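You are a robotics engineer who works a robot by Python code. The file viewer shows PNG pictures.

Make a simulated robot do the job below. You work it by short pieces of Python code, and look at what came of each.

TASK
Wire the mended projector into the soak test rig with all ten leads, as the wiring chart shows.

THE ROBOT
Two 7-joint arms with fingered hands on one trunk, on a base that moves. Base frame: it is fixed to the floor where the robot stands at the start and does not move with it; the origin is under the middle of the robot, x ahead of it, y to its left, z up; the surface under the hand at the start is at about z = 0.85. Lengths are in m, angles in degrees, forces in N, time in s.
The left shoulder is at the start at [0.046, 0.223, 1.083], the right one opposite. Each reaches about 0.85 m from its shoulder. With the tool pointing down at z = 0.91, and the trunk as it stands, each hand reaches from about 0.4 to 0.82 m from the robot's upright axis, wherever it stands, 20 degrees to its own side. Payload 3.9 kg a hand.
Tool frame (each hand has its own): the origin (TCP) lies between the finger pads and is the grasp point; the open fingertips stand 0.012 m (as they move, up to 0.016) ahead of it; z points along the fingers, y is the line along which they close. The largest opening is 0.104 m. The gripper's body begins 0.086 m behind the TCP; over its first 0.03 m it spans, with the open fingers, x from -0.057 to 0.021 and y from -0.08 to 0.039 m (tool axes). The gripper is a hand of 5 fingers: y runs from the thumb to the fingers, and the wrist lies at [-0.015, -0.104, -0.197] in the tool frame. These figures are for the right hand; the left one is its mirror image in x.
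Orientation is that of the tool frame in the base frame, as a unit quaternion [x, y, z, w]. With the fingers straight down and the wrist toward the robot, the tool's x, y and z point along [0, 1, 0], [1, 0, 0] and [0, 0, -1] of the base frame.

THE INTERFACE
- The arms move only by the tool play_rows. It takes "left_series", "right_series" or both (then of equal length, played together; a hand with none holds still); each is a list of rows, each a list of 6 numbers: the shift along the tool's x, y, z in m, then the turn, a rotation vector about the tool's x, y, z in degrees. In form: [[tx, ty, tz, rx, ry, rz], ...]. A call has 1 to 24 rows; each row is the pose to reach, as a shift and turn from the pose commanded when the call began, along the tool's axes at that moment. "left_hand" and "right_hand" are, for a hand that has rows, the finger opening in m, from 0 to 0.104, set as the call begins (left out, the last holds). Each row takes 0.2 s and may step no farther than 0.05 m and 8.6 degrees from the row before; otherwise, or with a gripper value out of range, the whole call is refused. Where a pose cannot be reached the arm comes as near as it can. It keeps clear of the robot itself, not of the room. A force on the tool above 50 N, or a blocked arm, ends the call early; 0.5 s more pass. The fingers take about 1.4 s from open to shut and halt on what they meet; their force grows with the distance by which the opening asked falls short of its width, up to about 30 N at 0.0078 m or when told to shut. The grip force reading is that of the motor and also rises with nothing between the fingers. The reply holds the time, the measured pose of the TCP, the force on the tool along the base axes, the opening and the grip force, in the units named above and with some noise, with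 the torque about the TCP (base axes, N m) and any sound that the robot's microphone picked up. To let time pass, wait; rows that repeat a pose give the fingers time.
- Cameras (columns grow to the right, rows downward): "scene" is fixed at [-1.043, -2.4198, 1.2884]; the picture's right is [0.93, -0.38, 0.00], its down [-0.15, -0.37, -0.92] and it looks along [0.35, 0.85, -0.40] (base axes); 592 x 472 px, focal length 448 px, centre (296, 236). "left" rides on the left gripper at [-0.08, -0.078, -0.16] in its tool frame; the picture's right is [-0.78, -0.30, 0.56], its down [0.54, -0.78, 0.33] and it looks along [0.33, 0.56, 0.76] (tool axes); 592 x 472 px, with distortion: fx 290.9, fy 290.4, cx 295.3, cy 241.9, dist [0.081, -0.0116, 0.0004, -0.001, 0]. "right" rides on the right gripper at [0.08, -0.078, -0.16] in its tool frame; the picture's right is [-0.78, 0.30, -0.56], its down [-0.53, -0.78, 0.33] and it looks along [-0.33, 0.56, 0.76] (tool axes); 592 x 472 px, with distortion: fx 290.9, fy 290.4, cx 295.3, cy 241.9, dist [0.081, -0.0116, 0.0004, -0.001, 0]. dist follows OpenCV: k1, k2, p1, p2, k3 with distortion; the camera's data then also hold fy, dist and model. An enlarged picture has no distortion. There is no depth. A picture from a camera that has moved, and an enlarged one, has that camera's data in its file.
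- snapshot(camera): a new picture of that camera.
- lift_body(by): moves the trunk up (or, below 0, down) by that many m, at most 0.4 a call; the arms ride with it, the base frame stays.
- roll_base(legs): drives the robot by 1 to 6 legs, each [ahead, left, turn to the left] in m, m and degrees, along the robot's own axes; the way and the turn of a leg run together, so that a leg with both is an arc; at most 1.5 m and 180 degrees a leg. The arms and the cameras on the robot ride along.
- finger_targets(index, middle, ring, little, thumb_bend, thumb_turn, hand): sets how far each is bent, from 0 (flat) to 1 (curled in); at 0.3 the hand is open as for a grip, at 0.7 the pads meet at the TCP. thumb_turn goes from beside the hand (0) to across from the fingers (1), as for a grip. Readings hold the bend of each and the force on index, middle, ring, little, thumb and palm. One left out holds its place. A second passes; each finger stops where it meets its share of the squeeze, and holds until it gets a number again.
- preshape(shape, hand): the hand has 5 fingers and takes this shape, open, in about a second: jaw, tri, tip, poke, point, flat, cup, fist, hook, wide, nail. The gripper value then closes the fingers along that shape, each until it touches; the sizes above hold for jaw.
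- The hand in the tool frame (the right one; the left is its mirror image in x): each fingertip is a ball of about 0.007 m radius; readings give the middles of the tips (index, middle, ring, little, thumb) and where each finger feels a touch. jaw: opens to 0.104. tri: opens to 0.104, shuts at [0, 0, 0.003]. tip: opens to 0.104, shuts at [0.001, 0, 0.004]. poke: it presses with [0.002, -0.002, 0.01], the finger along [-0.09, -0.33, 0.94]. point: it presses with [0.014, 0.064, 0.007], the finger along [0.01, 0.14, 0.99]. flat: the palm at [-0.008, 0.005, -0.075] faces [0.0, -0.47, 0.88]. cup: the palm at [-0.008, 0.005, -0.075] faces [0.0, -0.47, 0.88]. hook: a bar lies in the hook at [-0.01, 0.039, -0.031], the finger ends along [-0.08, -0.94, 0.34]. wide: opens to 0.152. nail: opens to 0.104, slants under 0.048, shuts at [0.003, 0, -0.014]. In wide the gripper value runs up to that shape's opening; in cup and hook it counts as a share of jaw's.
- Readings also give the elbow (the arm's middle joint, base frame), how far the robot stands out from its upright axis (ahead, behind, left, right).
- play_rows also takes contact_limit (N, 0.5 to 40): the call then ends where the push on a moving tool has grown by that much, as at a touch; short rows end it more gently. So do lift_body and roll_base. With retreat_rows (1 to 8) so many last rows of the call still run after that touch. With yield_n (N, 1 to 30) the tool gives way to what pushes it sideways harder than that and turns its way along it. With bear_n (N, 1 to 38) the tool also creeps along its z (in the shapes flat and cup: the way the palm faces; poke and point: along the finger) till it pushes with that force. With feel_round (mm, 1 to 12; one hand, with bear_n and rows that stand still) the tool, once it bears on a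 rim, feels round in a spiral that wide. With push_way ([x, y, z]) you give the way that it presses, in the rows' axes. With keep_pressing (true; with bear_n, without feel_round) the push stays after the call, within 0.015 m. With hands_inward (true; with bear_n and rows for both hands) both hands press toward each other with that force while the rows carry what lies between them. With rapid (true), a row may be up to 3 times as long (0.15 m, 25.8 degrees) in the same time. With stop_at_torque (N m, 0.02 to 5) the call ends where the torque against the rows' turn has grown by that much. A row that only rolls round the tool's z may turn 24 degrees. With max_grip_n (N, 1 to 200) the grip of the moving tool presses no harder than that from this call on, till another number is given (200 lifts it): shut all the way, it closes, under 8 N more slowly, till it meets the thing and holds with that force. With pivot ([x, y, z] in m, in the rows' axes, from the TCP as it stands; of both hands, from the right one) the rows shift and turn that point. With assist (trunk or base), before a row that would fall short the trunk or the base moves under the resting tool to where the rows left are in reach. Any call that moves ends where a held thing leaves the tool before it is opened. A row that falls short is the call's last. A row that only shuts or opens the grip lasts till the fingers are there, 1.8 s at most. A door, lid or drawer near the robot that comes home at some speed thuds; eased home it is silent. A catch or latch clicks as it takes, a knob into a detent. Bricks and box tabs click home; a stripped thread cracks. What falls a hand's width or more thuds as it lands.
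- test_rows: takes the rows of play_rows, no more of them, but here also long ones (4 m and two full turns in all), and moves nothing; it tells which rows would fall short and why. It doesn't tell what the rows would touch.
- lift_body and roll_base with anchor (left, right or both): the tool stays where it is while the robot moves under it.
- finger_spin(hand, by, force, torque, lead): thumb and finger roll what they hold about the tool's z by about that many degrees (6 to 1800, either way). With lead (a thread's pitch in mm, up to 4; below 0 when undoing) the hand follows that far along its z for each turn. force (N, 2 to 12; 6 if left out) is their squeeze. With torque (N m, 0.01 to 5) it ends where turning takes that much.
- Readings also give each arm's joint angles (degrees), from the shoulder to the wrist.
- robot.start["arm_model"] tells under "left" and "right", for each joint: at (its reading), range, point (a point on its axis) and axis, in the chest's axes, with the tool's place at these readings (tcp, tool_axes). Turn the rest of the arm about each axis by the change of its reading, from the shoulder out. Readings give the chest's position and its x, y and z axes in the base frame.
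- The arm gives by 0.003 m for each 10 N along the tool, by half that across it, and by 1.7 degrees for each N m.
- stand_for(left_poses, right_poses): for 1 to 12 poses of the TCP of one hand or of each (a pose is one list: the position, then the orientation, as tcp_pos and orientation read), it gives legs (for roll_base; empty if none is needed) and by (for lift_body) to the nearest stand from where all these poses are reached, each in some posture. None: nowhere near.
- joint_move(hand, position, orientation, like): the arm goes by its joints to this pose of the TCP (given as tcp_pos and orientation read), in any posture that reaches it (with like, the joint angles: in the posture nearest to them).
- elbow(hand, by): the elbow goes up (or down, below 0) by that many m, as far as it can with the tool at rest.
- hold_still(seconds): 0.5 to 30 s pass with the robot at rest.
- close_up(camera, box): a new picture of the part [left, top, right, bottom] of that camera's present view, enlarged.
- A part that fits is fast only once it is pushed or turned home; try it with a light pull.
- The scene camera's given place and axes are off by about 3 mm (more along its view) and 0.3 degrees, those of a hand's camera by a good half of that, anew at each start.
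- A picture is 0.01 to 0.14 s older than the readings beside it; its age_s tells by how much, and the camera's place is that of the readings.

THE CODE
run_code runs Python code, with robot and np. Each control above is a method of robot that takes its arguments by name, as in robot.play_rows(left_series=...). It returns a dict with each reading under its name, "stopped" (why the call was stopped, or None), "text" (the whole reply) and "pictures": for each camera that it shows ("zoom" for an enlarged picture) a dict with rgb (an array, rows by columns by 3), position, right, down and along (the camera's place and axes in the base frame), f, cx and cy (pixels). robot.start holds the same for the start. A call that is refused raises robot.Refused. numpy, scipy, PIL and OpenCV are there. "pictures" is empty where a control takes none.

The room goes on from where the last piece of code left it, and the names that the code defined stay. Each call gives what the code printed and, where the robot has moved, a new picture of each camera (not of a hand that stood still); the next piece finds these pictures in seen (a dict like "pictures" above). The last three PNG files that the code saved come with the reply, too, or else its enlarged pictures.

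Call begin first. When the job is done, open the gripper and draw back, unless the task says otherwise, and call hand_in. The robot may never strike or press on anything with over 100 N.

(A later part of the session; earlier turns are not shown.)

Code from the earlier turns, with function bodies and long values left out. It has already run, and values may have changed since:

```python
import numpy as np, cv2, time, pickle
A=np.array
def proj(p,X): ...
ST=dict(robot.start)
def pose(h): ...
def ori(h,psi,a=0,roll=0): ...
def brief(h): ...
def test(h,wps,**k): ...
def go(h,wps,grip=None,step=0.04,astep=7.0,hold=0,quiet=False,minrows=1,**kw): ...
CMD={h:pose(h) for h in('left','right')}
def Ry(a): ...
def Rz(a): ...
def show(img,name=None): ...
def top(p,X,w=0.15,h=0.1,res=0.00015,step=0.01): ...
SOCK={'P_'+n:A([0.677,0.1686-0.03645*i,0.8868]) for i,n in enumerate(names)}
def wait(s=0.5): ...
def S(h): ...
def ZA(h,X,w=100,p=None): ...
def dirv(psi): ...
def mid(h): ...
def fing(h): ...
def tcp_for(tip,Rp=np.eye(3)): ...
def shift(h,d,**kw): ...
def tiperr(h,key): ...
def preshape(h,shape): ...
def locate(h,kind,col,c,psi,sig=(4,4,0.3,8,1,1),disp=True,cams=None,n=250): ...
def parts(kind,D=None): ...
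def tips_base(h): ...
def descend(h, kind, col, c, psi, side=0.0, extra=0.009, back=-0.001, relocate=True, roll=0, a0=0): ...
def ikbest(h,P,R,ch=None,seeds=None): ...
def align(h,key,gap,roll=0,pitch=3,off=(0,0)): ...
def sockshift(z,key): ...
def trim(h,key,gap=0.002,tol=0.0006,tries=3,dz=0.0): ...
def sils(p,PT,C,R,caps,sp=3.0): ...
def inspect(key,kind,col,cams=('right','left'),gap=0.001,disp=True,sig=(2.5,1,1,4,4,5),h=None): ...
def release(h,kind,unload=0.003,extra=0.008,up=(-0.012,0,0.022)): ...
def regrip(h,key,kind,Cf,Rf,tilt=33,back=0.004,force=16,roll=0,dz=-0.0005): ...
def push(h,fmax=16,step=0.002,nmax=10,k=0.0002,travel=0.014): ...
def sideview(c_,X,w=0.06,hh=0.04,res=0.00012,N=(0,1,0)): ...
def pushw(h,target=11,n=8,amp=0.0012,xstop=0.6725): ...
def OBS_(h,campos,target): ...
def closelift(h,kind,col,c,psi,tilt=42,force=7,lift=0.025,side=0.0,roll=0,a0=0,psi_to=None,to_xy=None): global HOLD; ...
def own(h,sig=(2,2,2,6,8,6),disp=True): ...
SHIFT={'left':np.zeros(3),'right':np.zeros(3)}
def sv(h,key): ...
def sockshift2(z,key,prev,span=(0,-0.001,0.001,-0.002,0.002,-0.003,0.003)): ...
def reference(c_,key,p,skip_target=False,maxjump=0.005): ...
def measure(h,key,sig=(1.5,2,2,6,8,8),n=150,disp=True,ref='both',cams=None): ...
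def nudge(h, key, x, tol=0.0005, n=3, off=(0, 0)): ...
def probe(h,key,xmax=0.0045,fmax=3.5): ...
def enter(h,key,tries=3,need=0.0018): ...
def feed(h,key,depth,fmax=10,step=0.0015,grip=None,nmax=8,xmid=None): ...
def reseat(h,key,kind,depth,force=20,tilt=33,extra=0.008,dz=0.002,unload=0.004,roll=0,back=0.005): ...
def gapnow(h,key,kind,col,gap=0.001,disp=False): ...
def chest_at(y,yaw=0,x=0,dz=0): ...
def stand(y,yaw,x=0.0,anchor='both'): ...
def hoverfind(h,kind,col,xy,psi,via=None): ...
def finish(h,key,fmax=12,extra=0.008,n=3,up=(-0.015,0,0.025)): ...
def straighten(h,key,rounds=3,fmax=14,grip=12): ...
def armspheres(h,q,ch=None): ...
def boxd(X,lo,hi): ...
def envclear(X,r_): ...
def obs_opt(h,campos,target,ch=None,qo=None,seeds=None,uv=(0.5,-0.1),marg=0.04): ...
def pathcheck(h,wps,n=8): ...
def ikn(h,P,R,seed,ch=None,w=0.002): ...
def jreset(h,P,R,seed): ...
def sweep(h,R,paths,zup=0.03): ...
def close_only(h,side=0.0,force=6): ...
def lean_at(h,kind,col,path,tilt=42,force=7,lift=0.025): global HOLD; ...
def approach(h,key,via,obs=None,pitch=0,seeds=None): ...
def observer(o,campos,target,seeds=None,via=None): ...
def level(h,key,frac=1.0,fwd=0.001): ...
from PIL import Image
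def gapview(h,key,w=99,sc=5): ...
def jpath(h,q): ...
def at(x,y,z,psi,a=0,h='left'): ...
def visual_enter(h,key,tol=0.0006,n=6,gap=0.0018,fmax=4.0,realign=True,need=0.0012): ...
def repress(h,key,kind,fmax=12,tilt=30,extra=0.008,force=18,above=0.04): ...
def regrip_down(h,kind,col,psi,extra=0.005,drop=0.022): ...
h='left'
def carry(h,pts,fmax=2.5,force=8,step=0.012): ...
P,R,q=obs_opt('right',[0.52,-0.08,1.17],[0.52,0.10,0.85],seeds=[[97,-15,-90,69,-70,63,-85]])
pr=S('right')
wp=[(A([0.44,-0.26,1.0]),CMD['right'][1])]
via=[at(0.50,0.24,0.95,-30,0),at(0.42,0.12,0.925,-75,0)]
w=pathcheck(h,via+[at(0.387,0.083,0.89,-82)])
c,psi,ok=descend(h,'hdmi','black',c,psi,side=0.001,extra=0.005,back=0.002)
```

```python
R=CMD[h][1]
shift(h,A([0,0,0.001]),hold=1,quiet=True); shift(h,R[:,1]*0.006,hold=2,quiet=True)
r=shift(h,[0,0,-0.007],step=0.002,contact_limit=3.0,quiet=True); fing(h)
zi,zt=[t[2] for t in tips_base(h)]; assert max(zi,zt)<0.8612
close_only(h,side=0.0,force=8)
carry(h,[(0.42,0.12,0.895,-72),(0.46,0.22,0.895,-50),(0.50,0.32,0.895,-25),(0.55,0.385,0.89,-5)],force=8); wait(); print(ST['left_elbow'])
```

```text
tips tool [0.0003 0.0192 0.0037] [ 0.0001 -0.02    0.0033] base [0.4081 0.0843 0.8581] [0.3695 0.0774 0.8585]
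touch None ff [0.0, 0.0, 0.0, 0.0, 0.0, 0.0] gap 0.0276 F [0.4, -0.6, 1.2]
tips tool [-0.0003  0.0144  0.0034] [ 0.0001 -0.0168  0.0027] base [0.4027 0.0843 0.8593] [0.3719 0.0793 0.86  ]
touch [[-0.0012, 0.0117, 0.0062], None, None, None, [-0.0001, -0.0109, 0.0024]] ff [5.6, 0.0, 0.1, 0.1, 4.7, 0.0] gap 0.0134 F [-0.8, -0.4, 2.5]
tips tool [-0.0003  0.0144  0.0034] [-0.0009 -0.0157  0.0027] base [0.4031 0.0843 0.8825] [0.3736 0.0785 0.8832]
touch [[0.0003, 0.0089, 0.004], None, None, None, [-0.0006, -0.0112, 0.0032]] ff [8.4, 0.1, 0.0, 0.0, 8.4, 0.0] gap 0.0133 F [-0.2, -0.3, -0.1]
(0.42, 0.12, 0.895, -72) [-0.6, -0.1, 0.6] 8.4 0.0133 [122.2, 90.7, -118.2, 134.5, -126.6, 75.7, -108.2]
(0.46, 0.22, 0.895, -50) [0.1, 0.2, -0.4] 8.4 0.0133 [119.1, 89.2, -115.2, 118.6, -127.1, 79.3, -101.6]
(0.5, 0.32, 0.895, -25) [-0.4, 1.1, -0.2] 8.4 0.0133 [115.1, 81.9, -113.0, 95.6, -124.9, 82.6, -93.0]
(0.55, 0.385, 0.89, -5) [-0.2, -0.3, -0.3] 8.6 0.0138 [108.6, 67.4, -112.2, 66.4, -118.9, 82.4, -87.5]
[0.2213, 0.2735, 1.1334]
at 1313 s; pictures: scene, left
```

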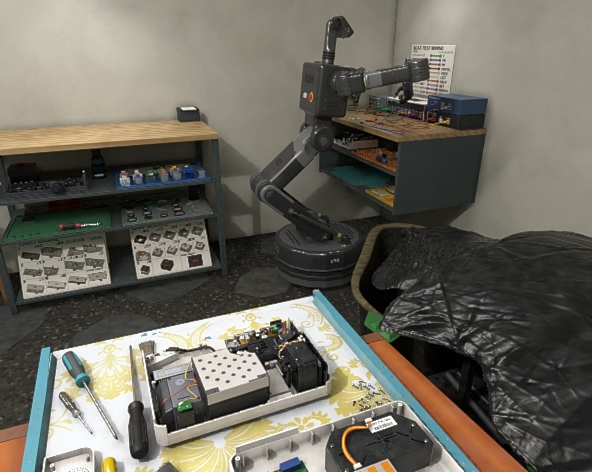

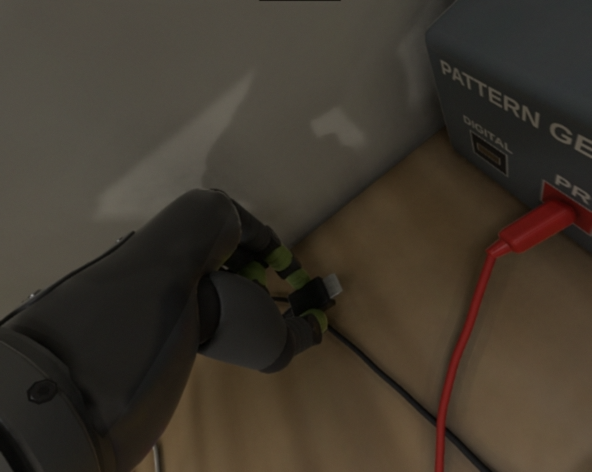

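```python
key='G_DIGITAL'
carry(h,[(0.605,0.39,0.882,0)],force=8)
P,R,q=obs_opt('right',[0.55,-0.03,1.03],SOCK[key]+[-0.02,0,0],qo=A([102,72,-114,65,-128,55,-60.]),seeds=[[85, -13, -90, 62, -62, 31, -49]])
w=pathcheck('right',[(P,R)]); assert w[0]>0 and w[1]>0.02 and 'every' in test('right',[(P,R)]).split('\n')[0]
go('right',[(P,R)],quiet=True,hold=1); wait()
show(ZA('right',A([0.60,0.39,0.87]),130)['rgb'])
```

```text
(0.605, 0.39, 0.882, 0) [0.4, 0.6, -0.1] 8.6 0.0138 [101.3, 52.0, -110.2, 39.7, -113.1, 78.6, -92.2]
q [ 83. -15. -87.  57. -53.  40. -73.] cam [ 0.5478 -0.0348  1.0309] img [ 0.75 -0.58] clear 0.025 other 0.138 tcp [0.4349 0.1116 0.9684]
path: env 0.025 other 0.111 ikerr 0.0 end q [ 80. -15. -82.  57. -61.  42. -71.]
at 1319 s; pictures: scene, right, left, v0206.png
```

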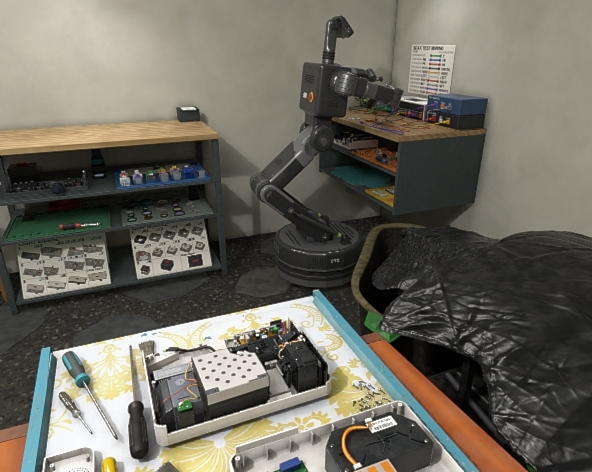

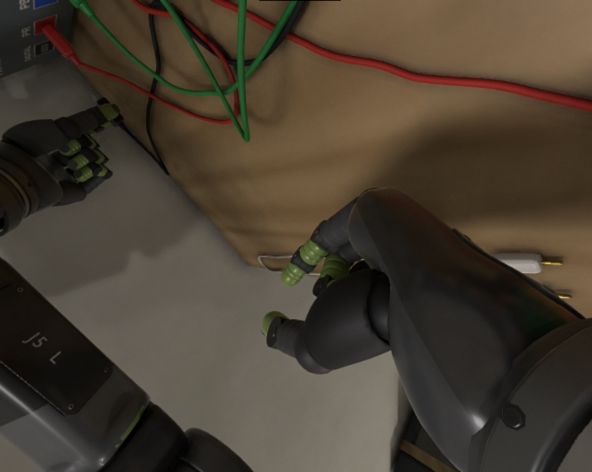

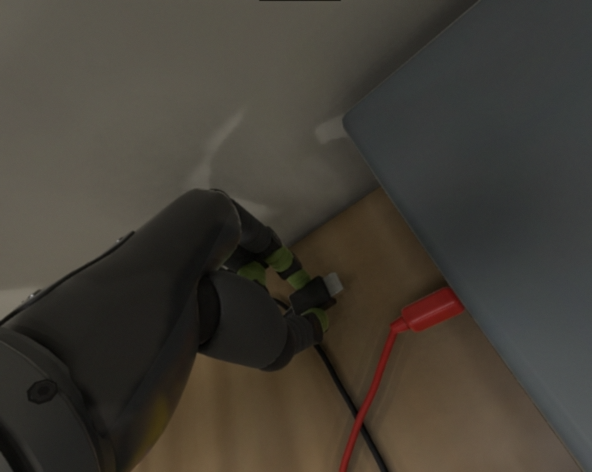

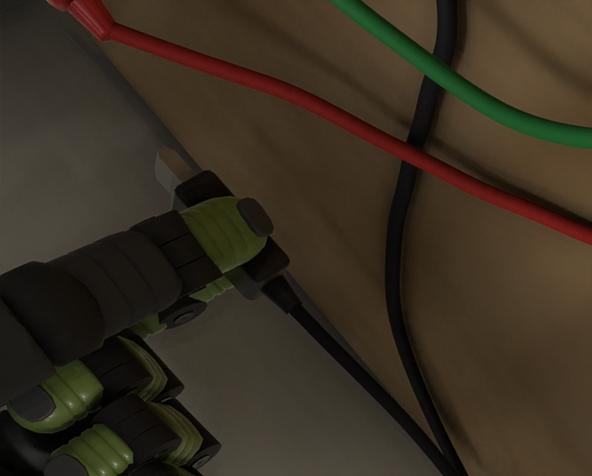

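```python
lean_at(h,'hdmi','black',[((0.612,0.395,0.875),0)],tilt=46,force=11); wait(); own(h); print(brief(h),ST['left_elbow'])
approach(h,key,via=[],obs=None,pitch=1)
```

```text
left P=[0.6098 0.3956 0.8751] F=[-0.6, -0.5, -0.9] gap=0.0108 gf=8.3 q=[99.1, 50.0, -109.8, 35.5, -112.2, 76.7, -93.4]
tips tool [-0.0008  0.0142  0.0054] [-0.0009 -0.0146  0.0032] base [0.6105 0.4098 0.8697] [0.6108 0.381  0.8719]
touch [[-0.0008, 0.0103, 0.0053], None, None, None, [-0.0011, -0.0104, 0.0032]] ff [8.1, 0.1, 0.0, 0.0, 8.2, 0.0] gap 0.0108 F [-0.6, -0.5, -0.9]
down (array([0.6112, 0.4114, 0.8572]), array([0.6115, 0.3826, 0.8592]))
after lean F [-0.6, 0.1, -1.1] [3.6, 0.0, 0.1, 0.0, 3.6, 0.1]
tips tool [-0.001   0.0116  0.0037] [-0.0004 -0.0141  0.0021] base [0.6106 0.4088 0.8872] [0.6091 0.3831 0.8879]
touch [[-0.0011, 0.0114, 0.0042], None, None, None, [-0.0003, -0.0081, 0.0026]] ff [9.7, 0.0, 0.0, 0.0, 9.8, 0.0] gap 0.012 F [-0.7, -0.2, -0.9]
in hand: pinch in plug frame mm [-2.4 -2.7  3.6] ypr [-3.1  7.4 -2.8] rel tilt 38.3 35.3
left P=[0.6073 0.3973 0.8891] F=[0.6, -0.5, 0.0] gap=0.012 gf=11.5 q=[95.7, 79.4, -106.0, 81.4, -146.8, 50.7, -37.2] [0.1608, 0.3033, 1.0961]
left P=[0.6371 0.3965 0.8896] F=[0.4, 0.1, 0.0] gap=0.012 gf=10.7 q=[97.6, 69.7, -107.7, 70.7, -140.1, 57.2, -45.2]
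tips tool [-0.001   0.0116  0.0037] [-0.0004 -0.0143  0.0016] base [0.6396 0.4083 0.8879] [0.6391 0.3824 0.8879]
touch [[-0.0008, 0.0122, 0.0049], None, None, None, [-0.001, -0.0082, 0.0035]] ff [10.1, 0.0, 0.1, 0.1, 10.3, 0.0] gap 0.012 F [0.4, 0.1, 0.0]
right keeps old shift
tip-sock [-19.93  -2.31   5.72] ypr [ 3.4 -5.   0.8] score 49 moved [-1.6 -2.6  6.3] shifts [[0.5, -1.3, -0.4], [0.0, 0.0, 0.0]]
servo err mm [-0.68 -1.13 -0.15] F [-0.5, -0.3, -0.3]
right keeps old shift
tip-sock [-8.37 -0.74 -0.81] ypr [-1.5 -0.6  6.5] score 13 moved [1.3 1.1 0.3] shifts [[0.2, 0.3, 0.2], [0.0, 0.0, 0.0]]
at 1346 s; pictures: scene, left, v0207.png, v0208.png
```

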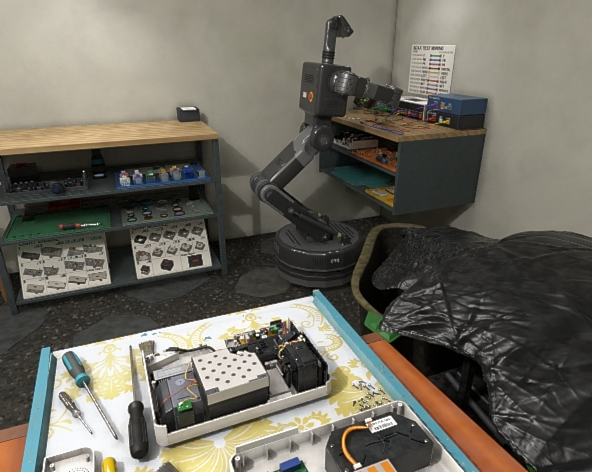

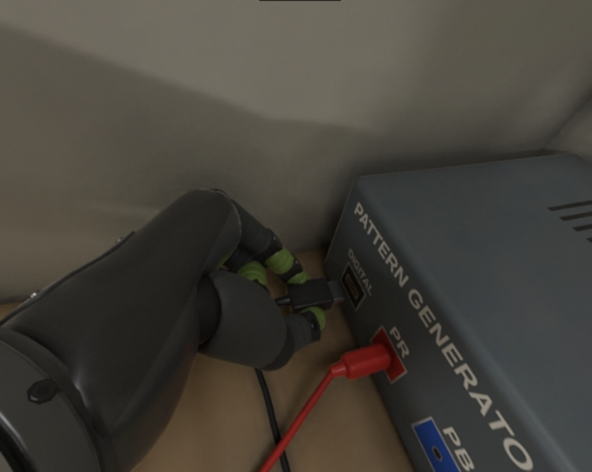

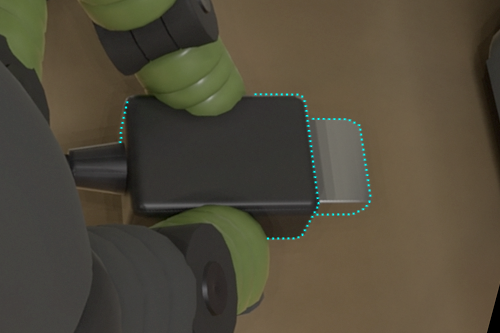

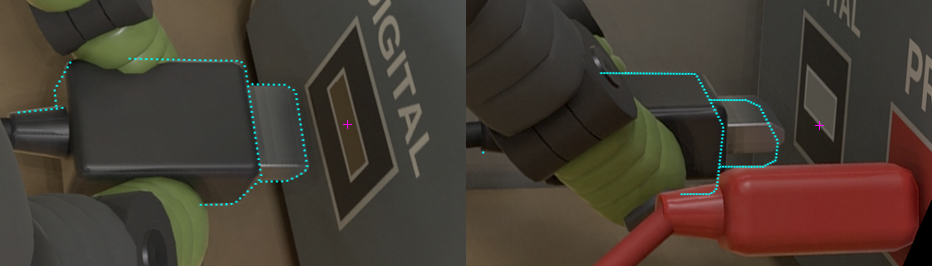

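```python
shift(h,[-0.03,0,0],quiet=True)
go(h,[at(0.612,0.395,0.872,0,40)]+[at(0.612,0.395,0.866,0,a) for a in (30,15,0)],astep=4,hold=1,quiet=True,grip=0.0,max_grip_n=6); fing(h)
c,psi=regrip_down(h,'hdmi','black',0,extra=0.008,drop=0.008)
P,R,q=obs_opt('right',[0.55,-0.08,1.09],SOCK[key]+[-0.02,0,0],qo=A([102,72,-114,65,-128,55,-60.]),seeds=[[85, -13, -90, 62, -62, 31, -49]],uv=(0.3,-0.1))
w=pathcheck('right',[(P,R)]); assert w[0]>0 and w[1]>0.02 and 'every' in test('right',[(P,R)]).split('\n')[0]
go('right',[(P,R)],quiet=True,hold=1)
```

```text
tips tool [-0.0005  0.0117  0.0052] [ 0.0002 -0.0149  0.003 ] base [0.6119 0.4081 0.8659] [0.6111 0.3815 0.8681]
touch [[-0.0008, 0.0107, 0.0044], None, None, None, [0.0004, -0.0083, 0.0029]] ff [6.4, 0.1, 0.0, 0.0, 6.5, 0.0] gap 0.0088 F [0.2, 0.1, -0.5]
True (array([0.6116, 0.4062, 0.8574]), array([0.6123, 0.379 , 0.8583]))
tips tool [-0.0011  0.0156  0.0031] [-0.0004 -0.0161  0.0019] base [0.6129 0.4113 0.8591] [0.6121 0.3796 0.8603]
touch [[-0.0002, 0.01, 0.0033], None, None, None, [0.0003, -0.0103, 0.0019]] ff [2.4, 0.1, 0.1, 0.0, 2.4, 0.0] gap 0.0263 F [-1.2, -0.4, 0.5]
plug at [0.611  0.3907 0.8572] [ 4.1 -0.6  1.3] 55.6
pinch in plug frame [0.8 3.1 1.8]
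q [ 87.  -8. -90.  64. -71.  24. -78.] cam [ 0.5501 -0.08    1.09  ] img [ 0.31 -0.25] clear 0.042 other 0.172 tcp [0.5008 0.077  0.985 ]
path: env 0.030 other 0.093 ikerr 0.0 end q [ 87.  -8. -90.  64. -71.  24. -78.]
at 1361 s; pictures: scene, right, left, v0209.png
```

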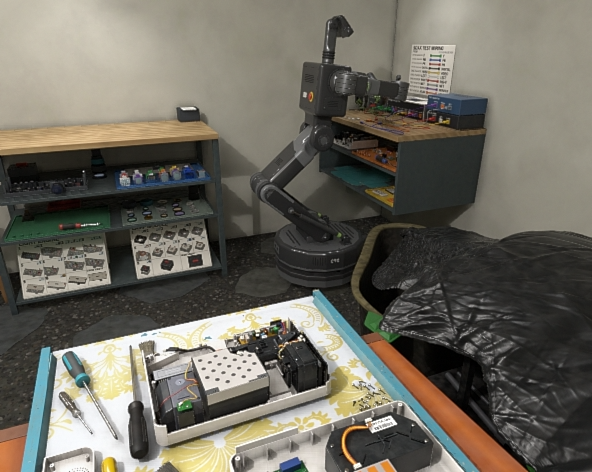

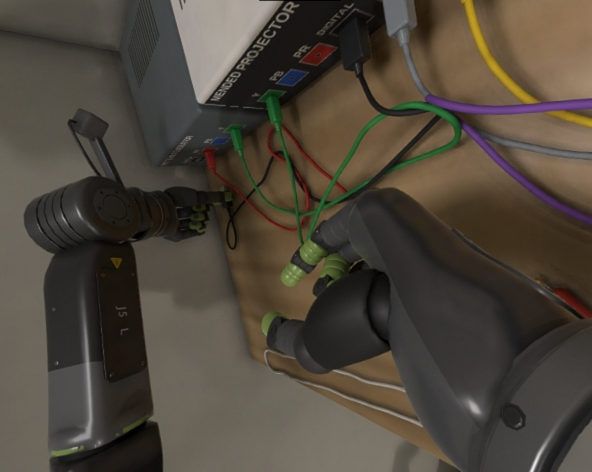

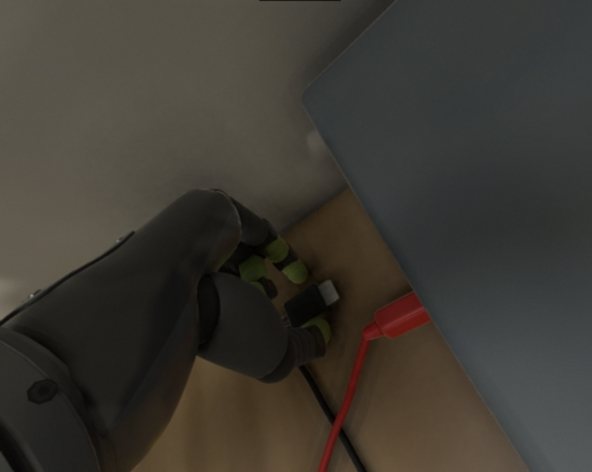

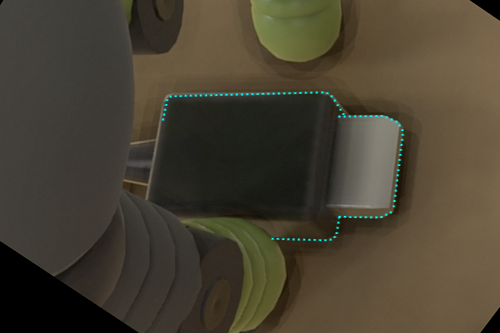

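```python
def touchdown(h,n=6,f=1.8):
    for i in range(n):
        shift(h,[0,0,-0.001],hold=2,quiet=True)
        if ST[h+'_force'][2]>f: break
    print('touchdown',tips_base(h),ST[h+'_force'],ST[h+'_finger forces'])
X=sum(tips_base(h))/2; d=c-dirv(psi)*0.003-X; print(d)
P0,R0=CMD[h]; R=ori(h,3); X0=P0+R0@mid(h)+[d[0],d[1],0.0015]
go(h,[(X0-R@mid(h),R)],quiet=True,hold=2); touchdown(h)
closelift(h,'hdmi','black',c,3,tilt=42,force=10); wait(); own(h); print(brief(h),ST['left_elbow'])
```

```text
[-0.0032 -0.0037 -0.0015]
touchdown (array([0.6069, 0.4108, 0.8592]), array([0.609 , 0.3686, 0.8603])) [-0.8, 0.1, 2.0] [2.0, 0.0, 0.0, 0.0, 0.0, 0.0]
tips tool [-0.0001  0.0147  0.005 ] [ 0.     -0.0153  0.0026] base [0.6071 0.4056 0.8584] [0.6085 0.3756 0.8608]
touch [[-0.0021, 0.0136, 0.0092], None, None, None, [-0.0004, -0.0101, 0.0029]] ff [10.1, 0.0, 0.1, 0.0, 4.7, 0.0] gap 0.0121 F [-0.2, 2.4, 5.0]
after lean F [0.3, 0.1, 0.7] [3.8, 0.1, 0.0, 0.1, 3.8, 0.0]
tips tool [-0.0008  0.0114  0.0034] [-0.0014 -0.0122  0.0034] base [0.6076 0.4019 0.8852] [0.6093 0.3784 0.8857]
touch [[-0.0014, 0.0098, 0.0049], None, None, None, [-0.0011, -0.0103, 0.003]] ff [9.7, 0.0, 0.1, 0.1, 9.9, 0.1] gap 0.0085 F [-0.1, -0.4, -0.9]
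in hand: pinch in plug frame mm [ 0.5 -1.1  4.1] ypr [ 1.5  3.4 -2.1] rel tilt 39.1 31.7
left P=[0.6055 0.3903 0.8868] F=[0.0, 0.2, -0.6] gap=0.0085 gf=10.3 q=[94.0, 77.5, -103.1, 81.0, -144.0, 56.8, -39.2] [0.1737, 0.3004, 1.0992]
at 1372 s; pictures: scene, left, v0210.png
```

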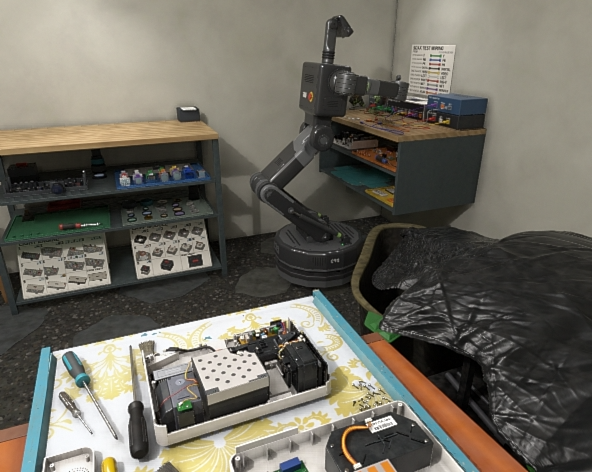

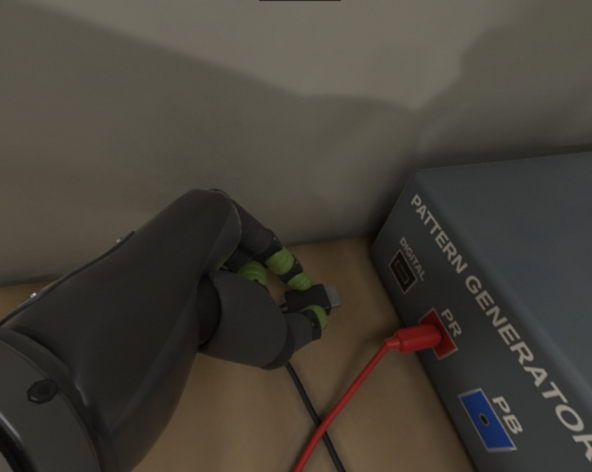

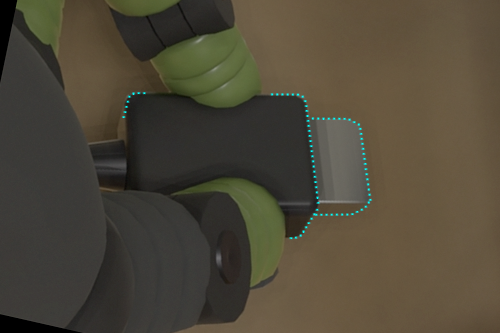

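```python
go(h,[at(0.608,0.39,0.872,3,40)]+[at(0.608,0.39,0.868,3,a) for a in (30,15,0)],astep=4,hold=1,quiet=True,grip=0.0,max_grip_n=5); fing(h)
r=shift(h,[0,0,-0.010],step=0.003,contact_limit=2.0,quiet=True); print(bool(r['stopped']),tips_base(h))
shift(h,[0,0,0.0005],grip=0.028,hold=6,quiet=True); wait(); fing(h)
X=sum(tips_base(h))/2
c,psi=locate(h,'hdmi','black',X,3,sig=(3,3,0.3,8,1,1),n=160); print('pinch in plug frame',(Rz(-psi)@(X-c)*1000).round(1))
```

```text
tips tool [0.0002 0.0131 0.0048] [-0.0015 -0.0138  0.0033] base [0.6058 0.4021 0.8651] [0.609  0.3754 0.8668]
touch [[0.0006, 0.008, 0.0045], None, None, None, [-0.0009, -0.0115, 0.0033]] ff [5.2, 0.0, 0.1, 0.0, 5.0, 0.0] gap 0.0084 F [0.3, -0.2, 1.0]
True (array([0.6078, 0.4007, 0.8601]), array([0.6084, 0.3765, 0.8612]))
tips tool [-0.0006  0.0216  0.0044] [ 0.     -0.0222  0.0028] base [0.6067 0.4122 0.8594] [0.6084 0.3684 0.8612]
touch None ff [0.0, 0.1, 0.0, 0.1, 0.0, 0.1] gap 0.0286 F [-0.1, 1.1, -0.3]
plug at [0.6061 0.3855 0.857 ] [ 4.6 -0.3  0.1] 58.3
pinch in plug frame [1.8 4.7 3.3]
at 1383 s; pictures: scene, left, v0211.png
```

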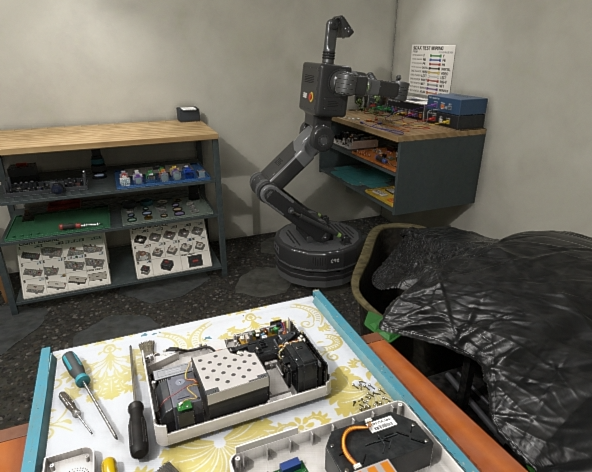

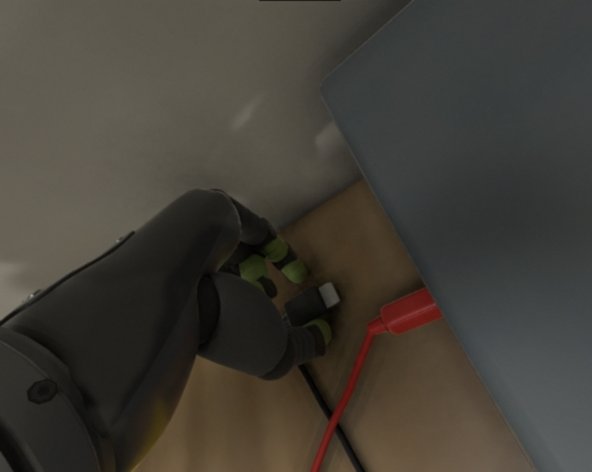

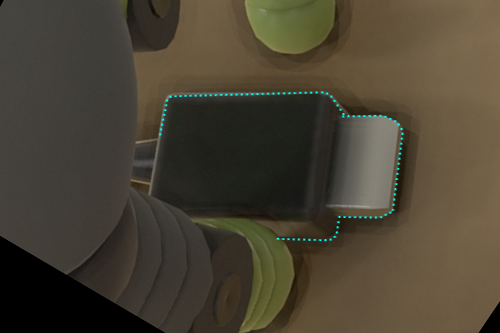

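```python
X=sum(tips_base(h))/2; d=c-dirv(psi)*0.003-X; d[1]*=0.5
P0,R0=CMD[h]; R=ori(h,4,0,4); X0=P0+R0@mid(h)+[d[0],d[1],0.001]
go(h,[(X0-R@mid(h),R)],quiet=True,hold=2); touchdown(h,n=8,f=2.5)
shift(h,[0,0,0],grip=0.0,max_grip_n=5,hold=3,quiet=True); fing(h)
P0,R0=CMD[h]; m=mid(h); X0=P0+R0@m; wp=[]
for a in np.linspace(0,38,5)[1:]:
    R=ori(h,4,a,4); dz=0.0003+0.0083*(np.cos(np.radians(a))-1)+0.006*np.sin(np.radians(a)); wp.append((X0+[0,0,dz]-R@m,R))
go(h,wp,astep=4,quiet=True,hold=1); fing(h)
P,R=pose(h); Rp=Rz(4)@Ry(-10); Cp=P+R@mid(h)+Rp@A([0.002,0,-0.0015]); HOLD=dict(kind='hdmi',col='black',c=R.T@(Cp-P),R=R.T@Rp)
shift(h,[0,0,0.025],grip=0.0,max_grip_n=8,step=0.008,hold=1,quiet=True); fing(h); wait(); own(h)
```

```text
touchdown (array([0.6013, 0.4096, 0.8603]), array([0.6037, 0.3659, 0.8591])) [0.5, -0.7, 2.9] [0.1, 0.0, 0.0, 0.1, 2.6, 0.1]
tips tool [-0.0004  0.0159  0.0038] [ 0.     -0.0164  0.002 ] base [0.6018 0.4038 0.8601] [0.6036 0.3715 0.8597]
touch [[0.0004, 0.0096, 0.0037], None, None, None, [-0.0013, -0.0118, 0.0047]] ff [4.3, 0.0, 0.1, 0.0, 5.5, 0.0] gap 0.0165 F [0.0, -1.3, 1.1]
tips tool [-0.0009  0.0146  0.004 ] [ 0.0002 -0.0139  0.0027] base [0.6031 0.4006 0.8637] [0.6033 0.3721 0.8621]
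touch [[0.0007, 0.0095, 0.0026], None, None, None, [-0.0003, -0.0101, 0.0027]] ff [3.7, 0.0, 0.0, 0.0, 3.8, 0.1] gap 0.0156 F [0.2, 0.3, 0.0]
tips tool [-0.0003  0.0129  0.0028] [-0.0002 -0.0128  0.0022] base [0.6009 0.4005 0.8903] [0.6023 0.3749 0.889 ]
touch [[-0.0007, 0.0092, 0.0037], None, None, None, [0.0, -0.0112, 0.0025]] ff [6.2, 0.1, 0.0, 0.0, 6.3, 0.1] gap 0.0159 F [0.0, 0.8, 0.5]
in hand: pinch in plug frame mm [-0.6  1.9  3.4] ypr [ 0.1 10.9  7.2] rel tilt 26.6 44.2
at 1391 s; pictures: scene, left, v0212.png
```

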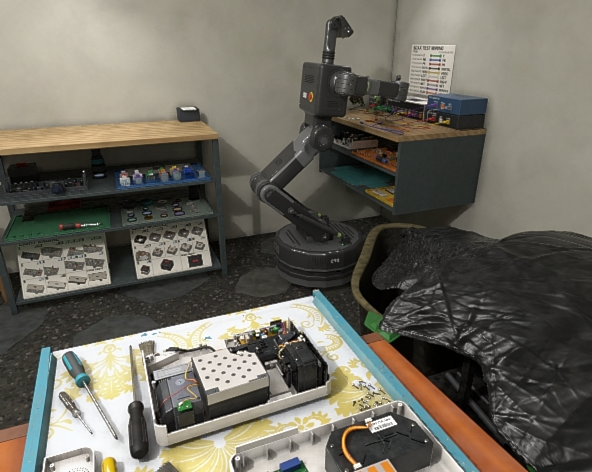

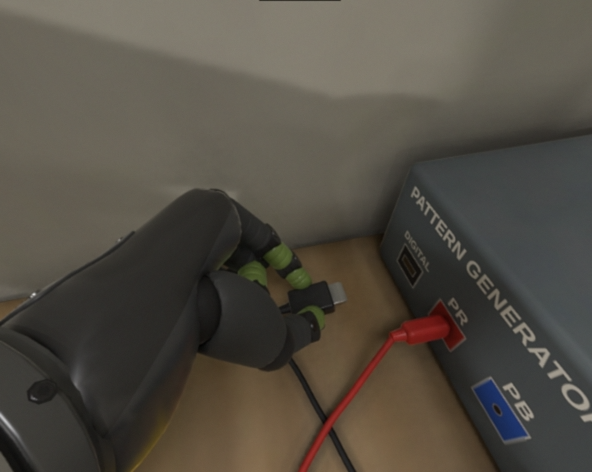

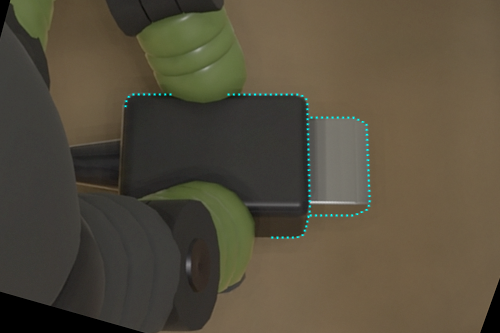

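```python
def airlean(h,kind,col,psi,tilt=42,roll=0,force=8,force2=9,xy=None,lift=0.025):
    global HOLD
    m=mid(h); X=sum(tips_base(h))/2; xy=X[:2] if xy is None else xy
    wp=[(A([X[0],X[1],0.878])-ori(h,psi,0,roll)@m,ori(h,psi,0,roll))]+[(A([xy[0],xy[1],0.880])-ori(h,psi,a,roll)@m,ori(h,psi,a,roll)) for a in (tilt/2,tilt)]
    t=test(h,wp).split('\n')[0]; assert 'every' in t,t
    go(h,wp,astep=6,step=0.01,quiet=True,hold=1,grip=0.0,max_grip_n=force)
    r=shift(h,[0,0,-0.022],step=0.003,contact_limit=2.5,quiet=True,grip=0.0,max_grip_n=force-2); print('pressed',bool(r['stopped']),tips_base(h))
    P,R=pose(h); Rp=Rz(psi)@Ry(-13); Cp=P+R@mid(h)+Rp@A([0.002,0,-0.0015]); HOLD=dict(kind=kind,col=col,c=R.T@(Cp-P),R=R.T@Rp)
    shift(h,[0,0,lift],grip=0.0,max_grip_n=force2,step=0.008,hold=1,quiet=True); fing(h)
go(h,[at(0.606,0.39,0.872,3,35)]+[at(0.606,0.39,0.868,3,a) for a in (25,12,0)],astep=4,hold=1,quiet=True,grip=0.0,max_grip_n=5)
r=shift(h,[0,0,-0.010],step=0.003,contact_limit=2.0,quiet=True); print(bool(r['stopped']),tips_base(h))
shift(h,[0,0,0.0005],grip=0.027,hold=6,quiet=True); wait()
X=sum(tips_base(h))/2
c,psi=locate(h,'hdmi','black',X,3,sig=(3,3,0.3,8,1,1),n=160,disp=False); print('pinch in plug frame',(Rz(-psi)@(X-c)*1000).round(1))
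d=c-dirv(psi)*0.003-X; d[1]*=0.5
P0,R0=CMD[h]; R=ori(h,psi,0,3); X0=P0+R0@mid(h)+[d[0],d[1],0.001]
go(h,[(X0-R@mid(h),R)],quiet=True,hold=2); touchdown(h,n=8,f=3.0)
shift(h,[0,0,0],grip=0.0,max_grip_n=7,hold=4,quiet=True); fing(h)
airlean(h,'hdmi','black',2,tilt=42,roll=3,xy=(0.606,0.39)); wait(); own(h)
```

```text
True (array([0.6042, 0.4034, 0.8638]), array([0.6064, 0.3762, 0.8634]))
plug at [0.6035 0.3822 0.857 ] [ 3.  -0.8  0.8] 54.6
pinch in plug frame [1.6 6.8 6. ]
touchdown (array([0.601 , 0.4061, 0.8591]), array([0.6017, 0.3658, 0.8581])) [-0.8, 1.0, 6.7] [0.1, 0.0, 0.0, 0.0, 6.1, 0.1]
tips tool [0.     0.0144 0.0039] [-0.0008 -0.0174  0.0023] base [0.6004 0.3997 0.8604] [0.6027 0.368  0.8605]
touch [[-0.0001, 0.0093, 0.0047], None, None, None, [-0.0023, -0.0157, 0.0066]] ff [6.2, 0.1, 0.0, 0.1, 12.0, 0.0] gap 0.015 F [1.0, -2.1, 5.5]
pressed True (array([0.6067, 0.4043, 0.8613]), array([0.6062, 0.3796, 0.8607]))
tips tool [-0.0009  0.0112  0.004 ] [-0.0004 -0.0128  0.0032] base [0.6068 0.4013 0.8848] [0.6066 0.3773 0.884 ]
touch [[-0.001, 0.0092, 0.0036], None, None, None, [-0.0007, -0.0106, 0.003]] ff [8.0, 0.0, 0.1, 0.1, 8.0, 0.1] gap 0.0111 F [0.3, -0.6, 0.3]
in hand: pinch in plug frame mm [-1.6  0.9  0.6] ypr [-0.5  9.5  1.9] rel tilt 32.2 41.1
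at 1415 s; pictures: scene, left, v0213.png
```

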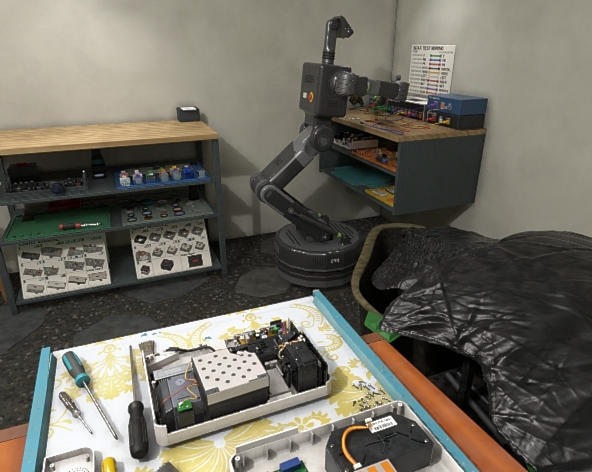

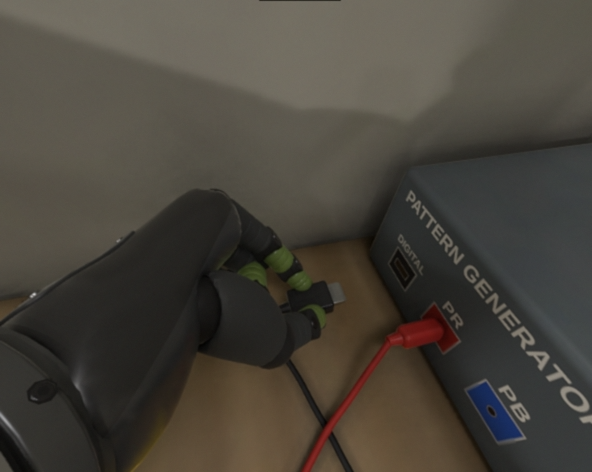

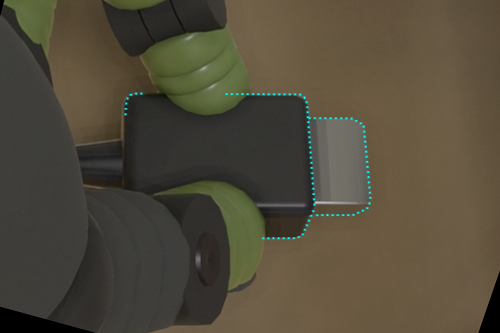

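```python
X=sum(tips_base(h))/2; pr=S('right'); z=ZA('right',X,99,pr); u,v=proj(z,X)
im=z['rgb'][max(0,int(v)-130):int(v)+130,max(0,int(u)-160):int(u)+160].astype(float)
im=np.clip(255*(im/255)**0.55,0,255).astype(np.uint8)
show(np.array(Image.fromarray(im).resize((960,780),Image.BICUBIC)))
z=ZA('right',X+[-0.04,0,-0.02],200,pr); show(np.clip(255*(z['rgb']/255)**0.6,0,255).astype(np.uint8)); fing(h)
```

```text
tips tool [-0.0009  0.0112  0.004 ] [-0.0004 -0.0128  0.0032] base [0.6068 0.4015 0.8848] [0.6066 0.3775 0.8839]
touch [[-0.0007, 0.0093, 0.0039], None, None, None, [-0.0013, -0.0111, 0.0033]] ff [8.1, 0.0, 0.1, 0.0, 8.0, 0.0] gap 0.0111 F [-0.9, 0.5, 0.0]
at 1415 s; pictures: v0214.png, v0215.png
```

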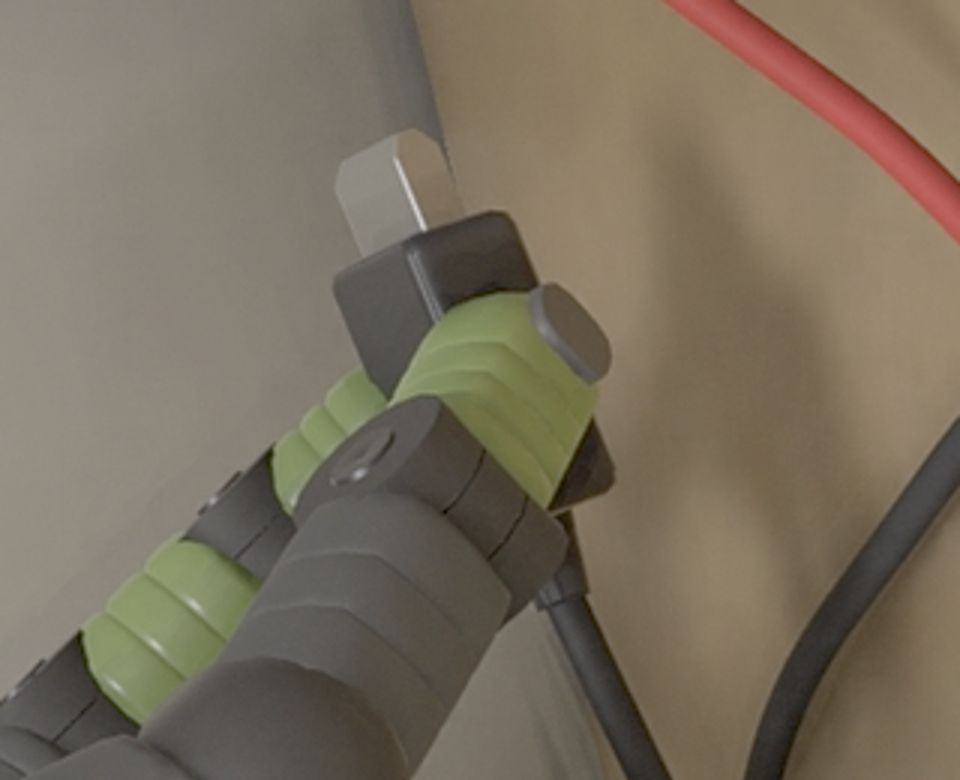

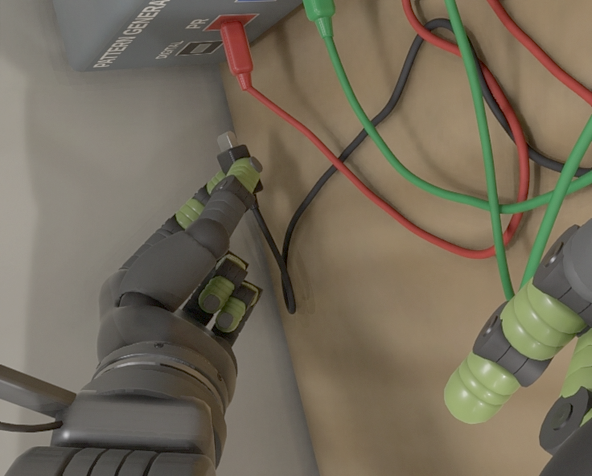

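```python
s=SOCK[key]; wp=[tcp_for(s+[-0.02,0,0])]; go(h,wp,step=0.02,astep=5,hold=1); wait()
SHIFT['left']=np.zeros(3); SHIFT['right']=A([0,-0.0006,-0.002])
measure(h,key,sig=(2.5,2.5,2.5,5,6,6),n=260)
```

```text
left P=[0.6378 0.3976 0.8862] F=[0.1, -1.1, -0.7] gap=0.0111 gf=8.9 q=[98.0, 67.9, -105.8, 66.2, -133.0, 58.9, -55.8]
tip-sock [-19.25  -1.63  -2.55] ypr [ 0.   0.4 -0.3] score 69 moved [-0.6  1.1 -2.8] shifts [[0.2, -0.5, -0.1], [1.2, -1.2, -2.5]]
at 1417 s; pictures: scene, left, v0216.png
```

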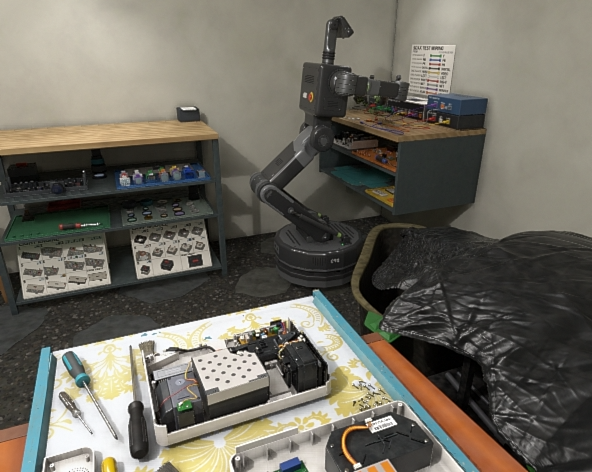

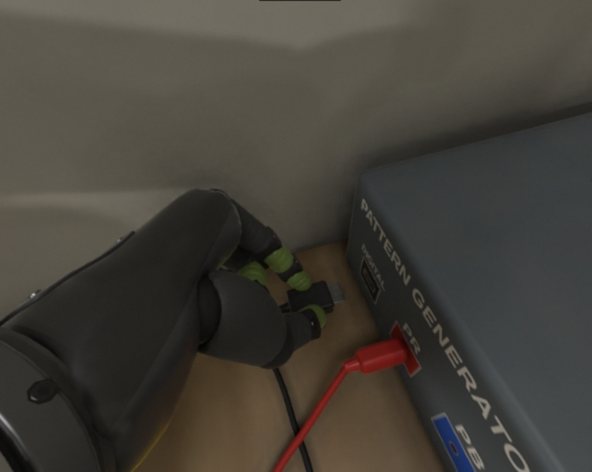

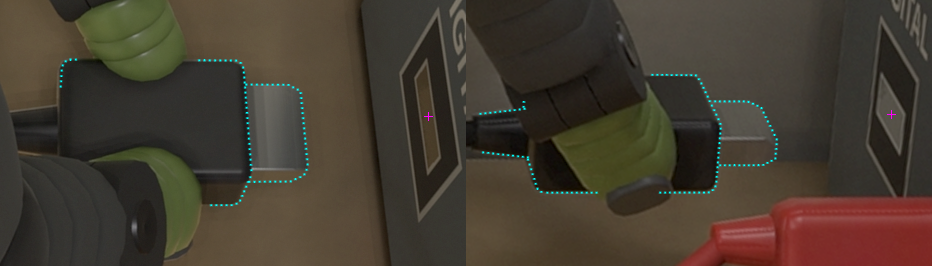

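```python
align(h,key,0.007,roll=0,pitch=0); wait()
print(visual_enter(h,key))
```

```text
servo err mm [ 1.61 -0.81  0.38] F [-0.1, 0.5, -0.9]
left keeps old shift
tip-sock [-4.95 -0.64 -0.48] ypr [-0.3  0.1  0.3] score 52 moved [ 0.5  0.1 -1.1] shifts [[0.2, -0.5, -0.1], [1.2, -1.2, -2.5]]
left keeps old shift
tip-sock [-2.73 -1.13 -0.92] ypr [1.1 0.1 0.8] score 40 moved [ 1.8 -1.9  1.5] shifts [[0.2, -0.5, -0.1], [1.3, -1.2, -2.5]]
left keeps old shift
tip-sock [-1.95 -2.14  1.94] ypr [-0.5  1.2 -0.4] score 41 moved [-0.3 -1.2  0.8] shifts [[0.2, -0.5, -0.1], [1.2, -1.2, -2.4]]
left keeps old shift
tip-sock [-0.56  0.64 -1.4 ] ypr [-0.4  0.6 -1.2] score 33 moved [ 0.9  1.2 -0.9] shifts [[0.2, -0.5, -0.1], [1.2, -1.2, -2.5]]
left keeps old shift
tip-sock [-3.05  0.57  0.17] ypr [0.5 0.6 0.3] score 51 moved [-1.7  0.5 -0.4] shifts [[0.2, -0.5, -0.1], [1.2, -1.1, -2.4]]
left keeps old shift
tip-sock [-1.56 -0.85  0.46] ypr [ 0.1  1.  -0.4] score 50 moved [ 1.6 -1.1  0.5] shifts [[0.2, -0.5, -0.1], [1.2, -1.1, -2.4]]
left keeps old shift
tip-sock [-3.17  1.43 -1.19] ypr [0.4 0.5 0.9] score 40 moved [-1.8  0.9 -1.3] shifts [[0.2, -0.5, -0.1], [1.2, -1.2, -2.4]]
  probe [-1.6  1.6 -0.9] F [-0.1 -1.1  0.5]
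  probe [-0.7  0.3 -0.6] F [-1.6 -0.6  0.3]
  probe [ 0.2  1.5 -1.2] F [-4.3 -0.4  1.2]
left keeps old shift
tip-sock [ 0.33  2.67 -0.59] ypr [0.2 0.6 1. ] score 42 moved [0.1 1.3 0.6] shifts [[0.2, -0.5, -0.1], [1.2, -1.2, -2.4]]
False
at 1426 s; pictures: scene, left, v0217.png
```

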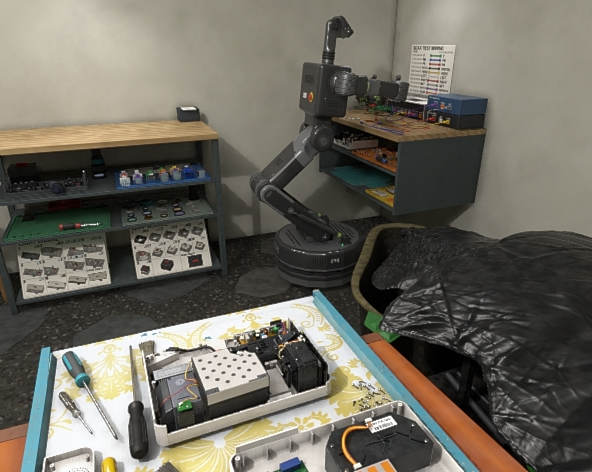

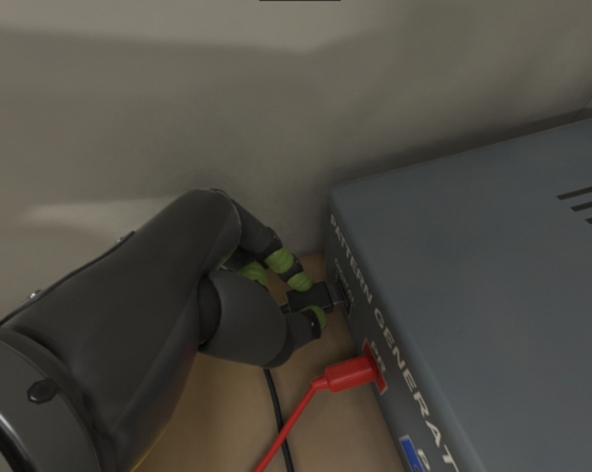

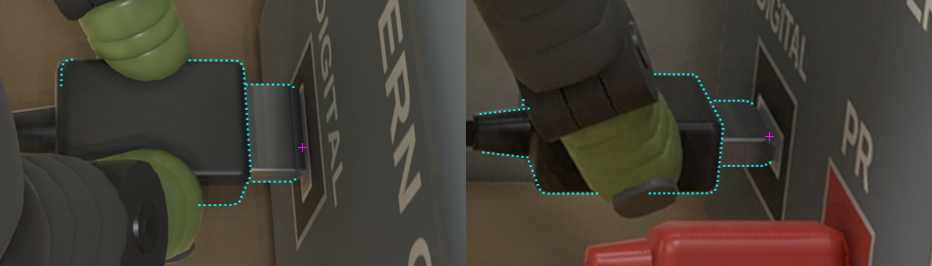

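```python
def slide_in(h,key,n=6,f=2.5,need=0.0014):
    for i in range(n):
        e=tiperr(h,key); F=-ST[h+'_force'][0]
        if e[0]>need and np.abs(e[1:]).max()<0.0014: return True
        d=A([np.clip((f-F)*0.0005,-0.001,0.001),0,0]); d[1:]=np.clip(-0.7*e[1:],-0.0013,0.0013)
        shift(h,d,hold=2,quiet=True); print('  F',ST[h+'_force'],end=' '); measure(h,key,sig=(1.2,1.2,1.2,2.5,2.5,2.5),disp=False,n=120)
    return False
print(slide_in(h,key)); show(HOLD['img'])
```

```text
F [-2.7, 0.8, 0.4] left keeps old shift
tip-sock [-0.69  1.27  0.15] ypr [1.3 0.7 1.2] score 38 moved [-1.6 -0.9  0.6] shifts [[0.2, -0.5, -0.1], [1.2, -1.2, -2.5]]
  F [-2.0, 0.9, -0.7] left keeps old shift
tip-sock [0.99 0.77 0.04] ypr [3.  0.3 0.9] score 40 moved [0.5 0.  0.1] shifts [[0.2, -0.5, -0.1], [1.2, -1.2, -2.5]]
  F [-1.3, 1.2, -0.4] left keeps old shift
tip-sock [ 0.98  0.79 -0.1 ] ypr [ 3.  -0.2  0.3] score 42 moved [-0.   0.1 -0. ] shifts [[0.2, -0.5, -0.1], [1.2, -1.2, -2.5]]
  F [-2.4, 1.4, -0.3] left keeps old shift
tip-sock [ 1.42 -0.3   0.17] ypr [ 4.3  0.8 -0.9] score 36 moved [ 1.5 -0.1 -0.4] shifts [[0.2, -0.5, -0.1], [1.1, -1.1, -2.4]]
True
at 1429 s; pictures: scene, left, v0218.png
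```

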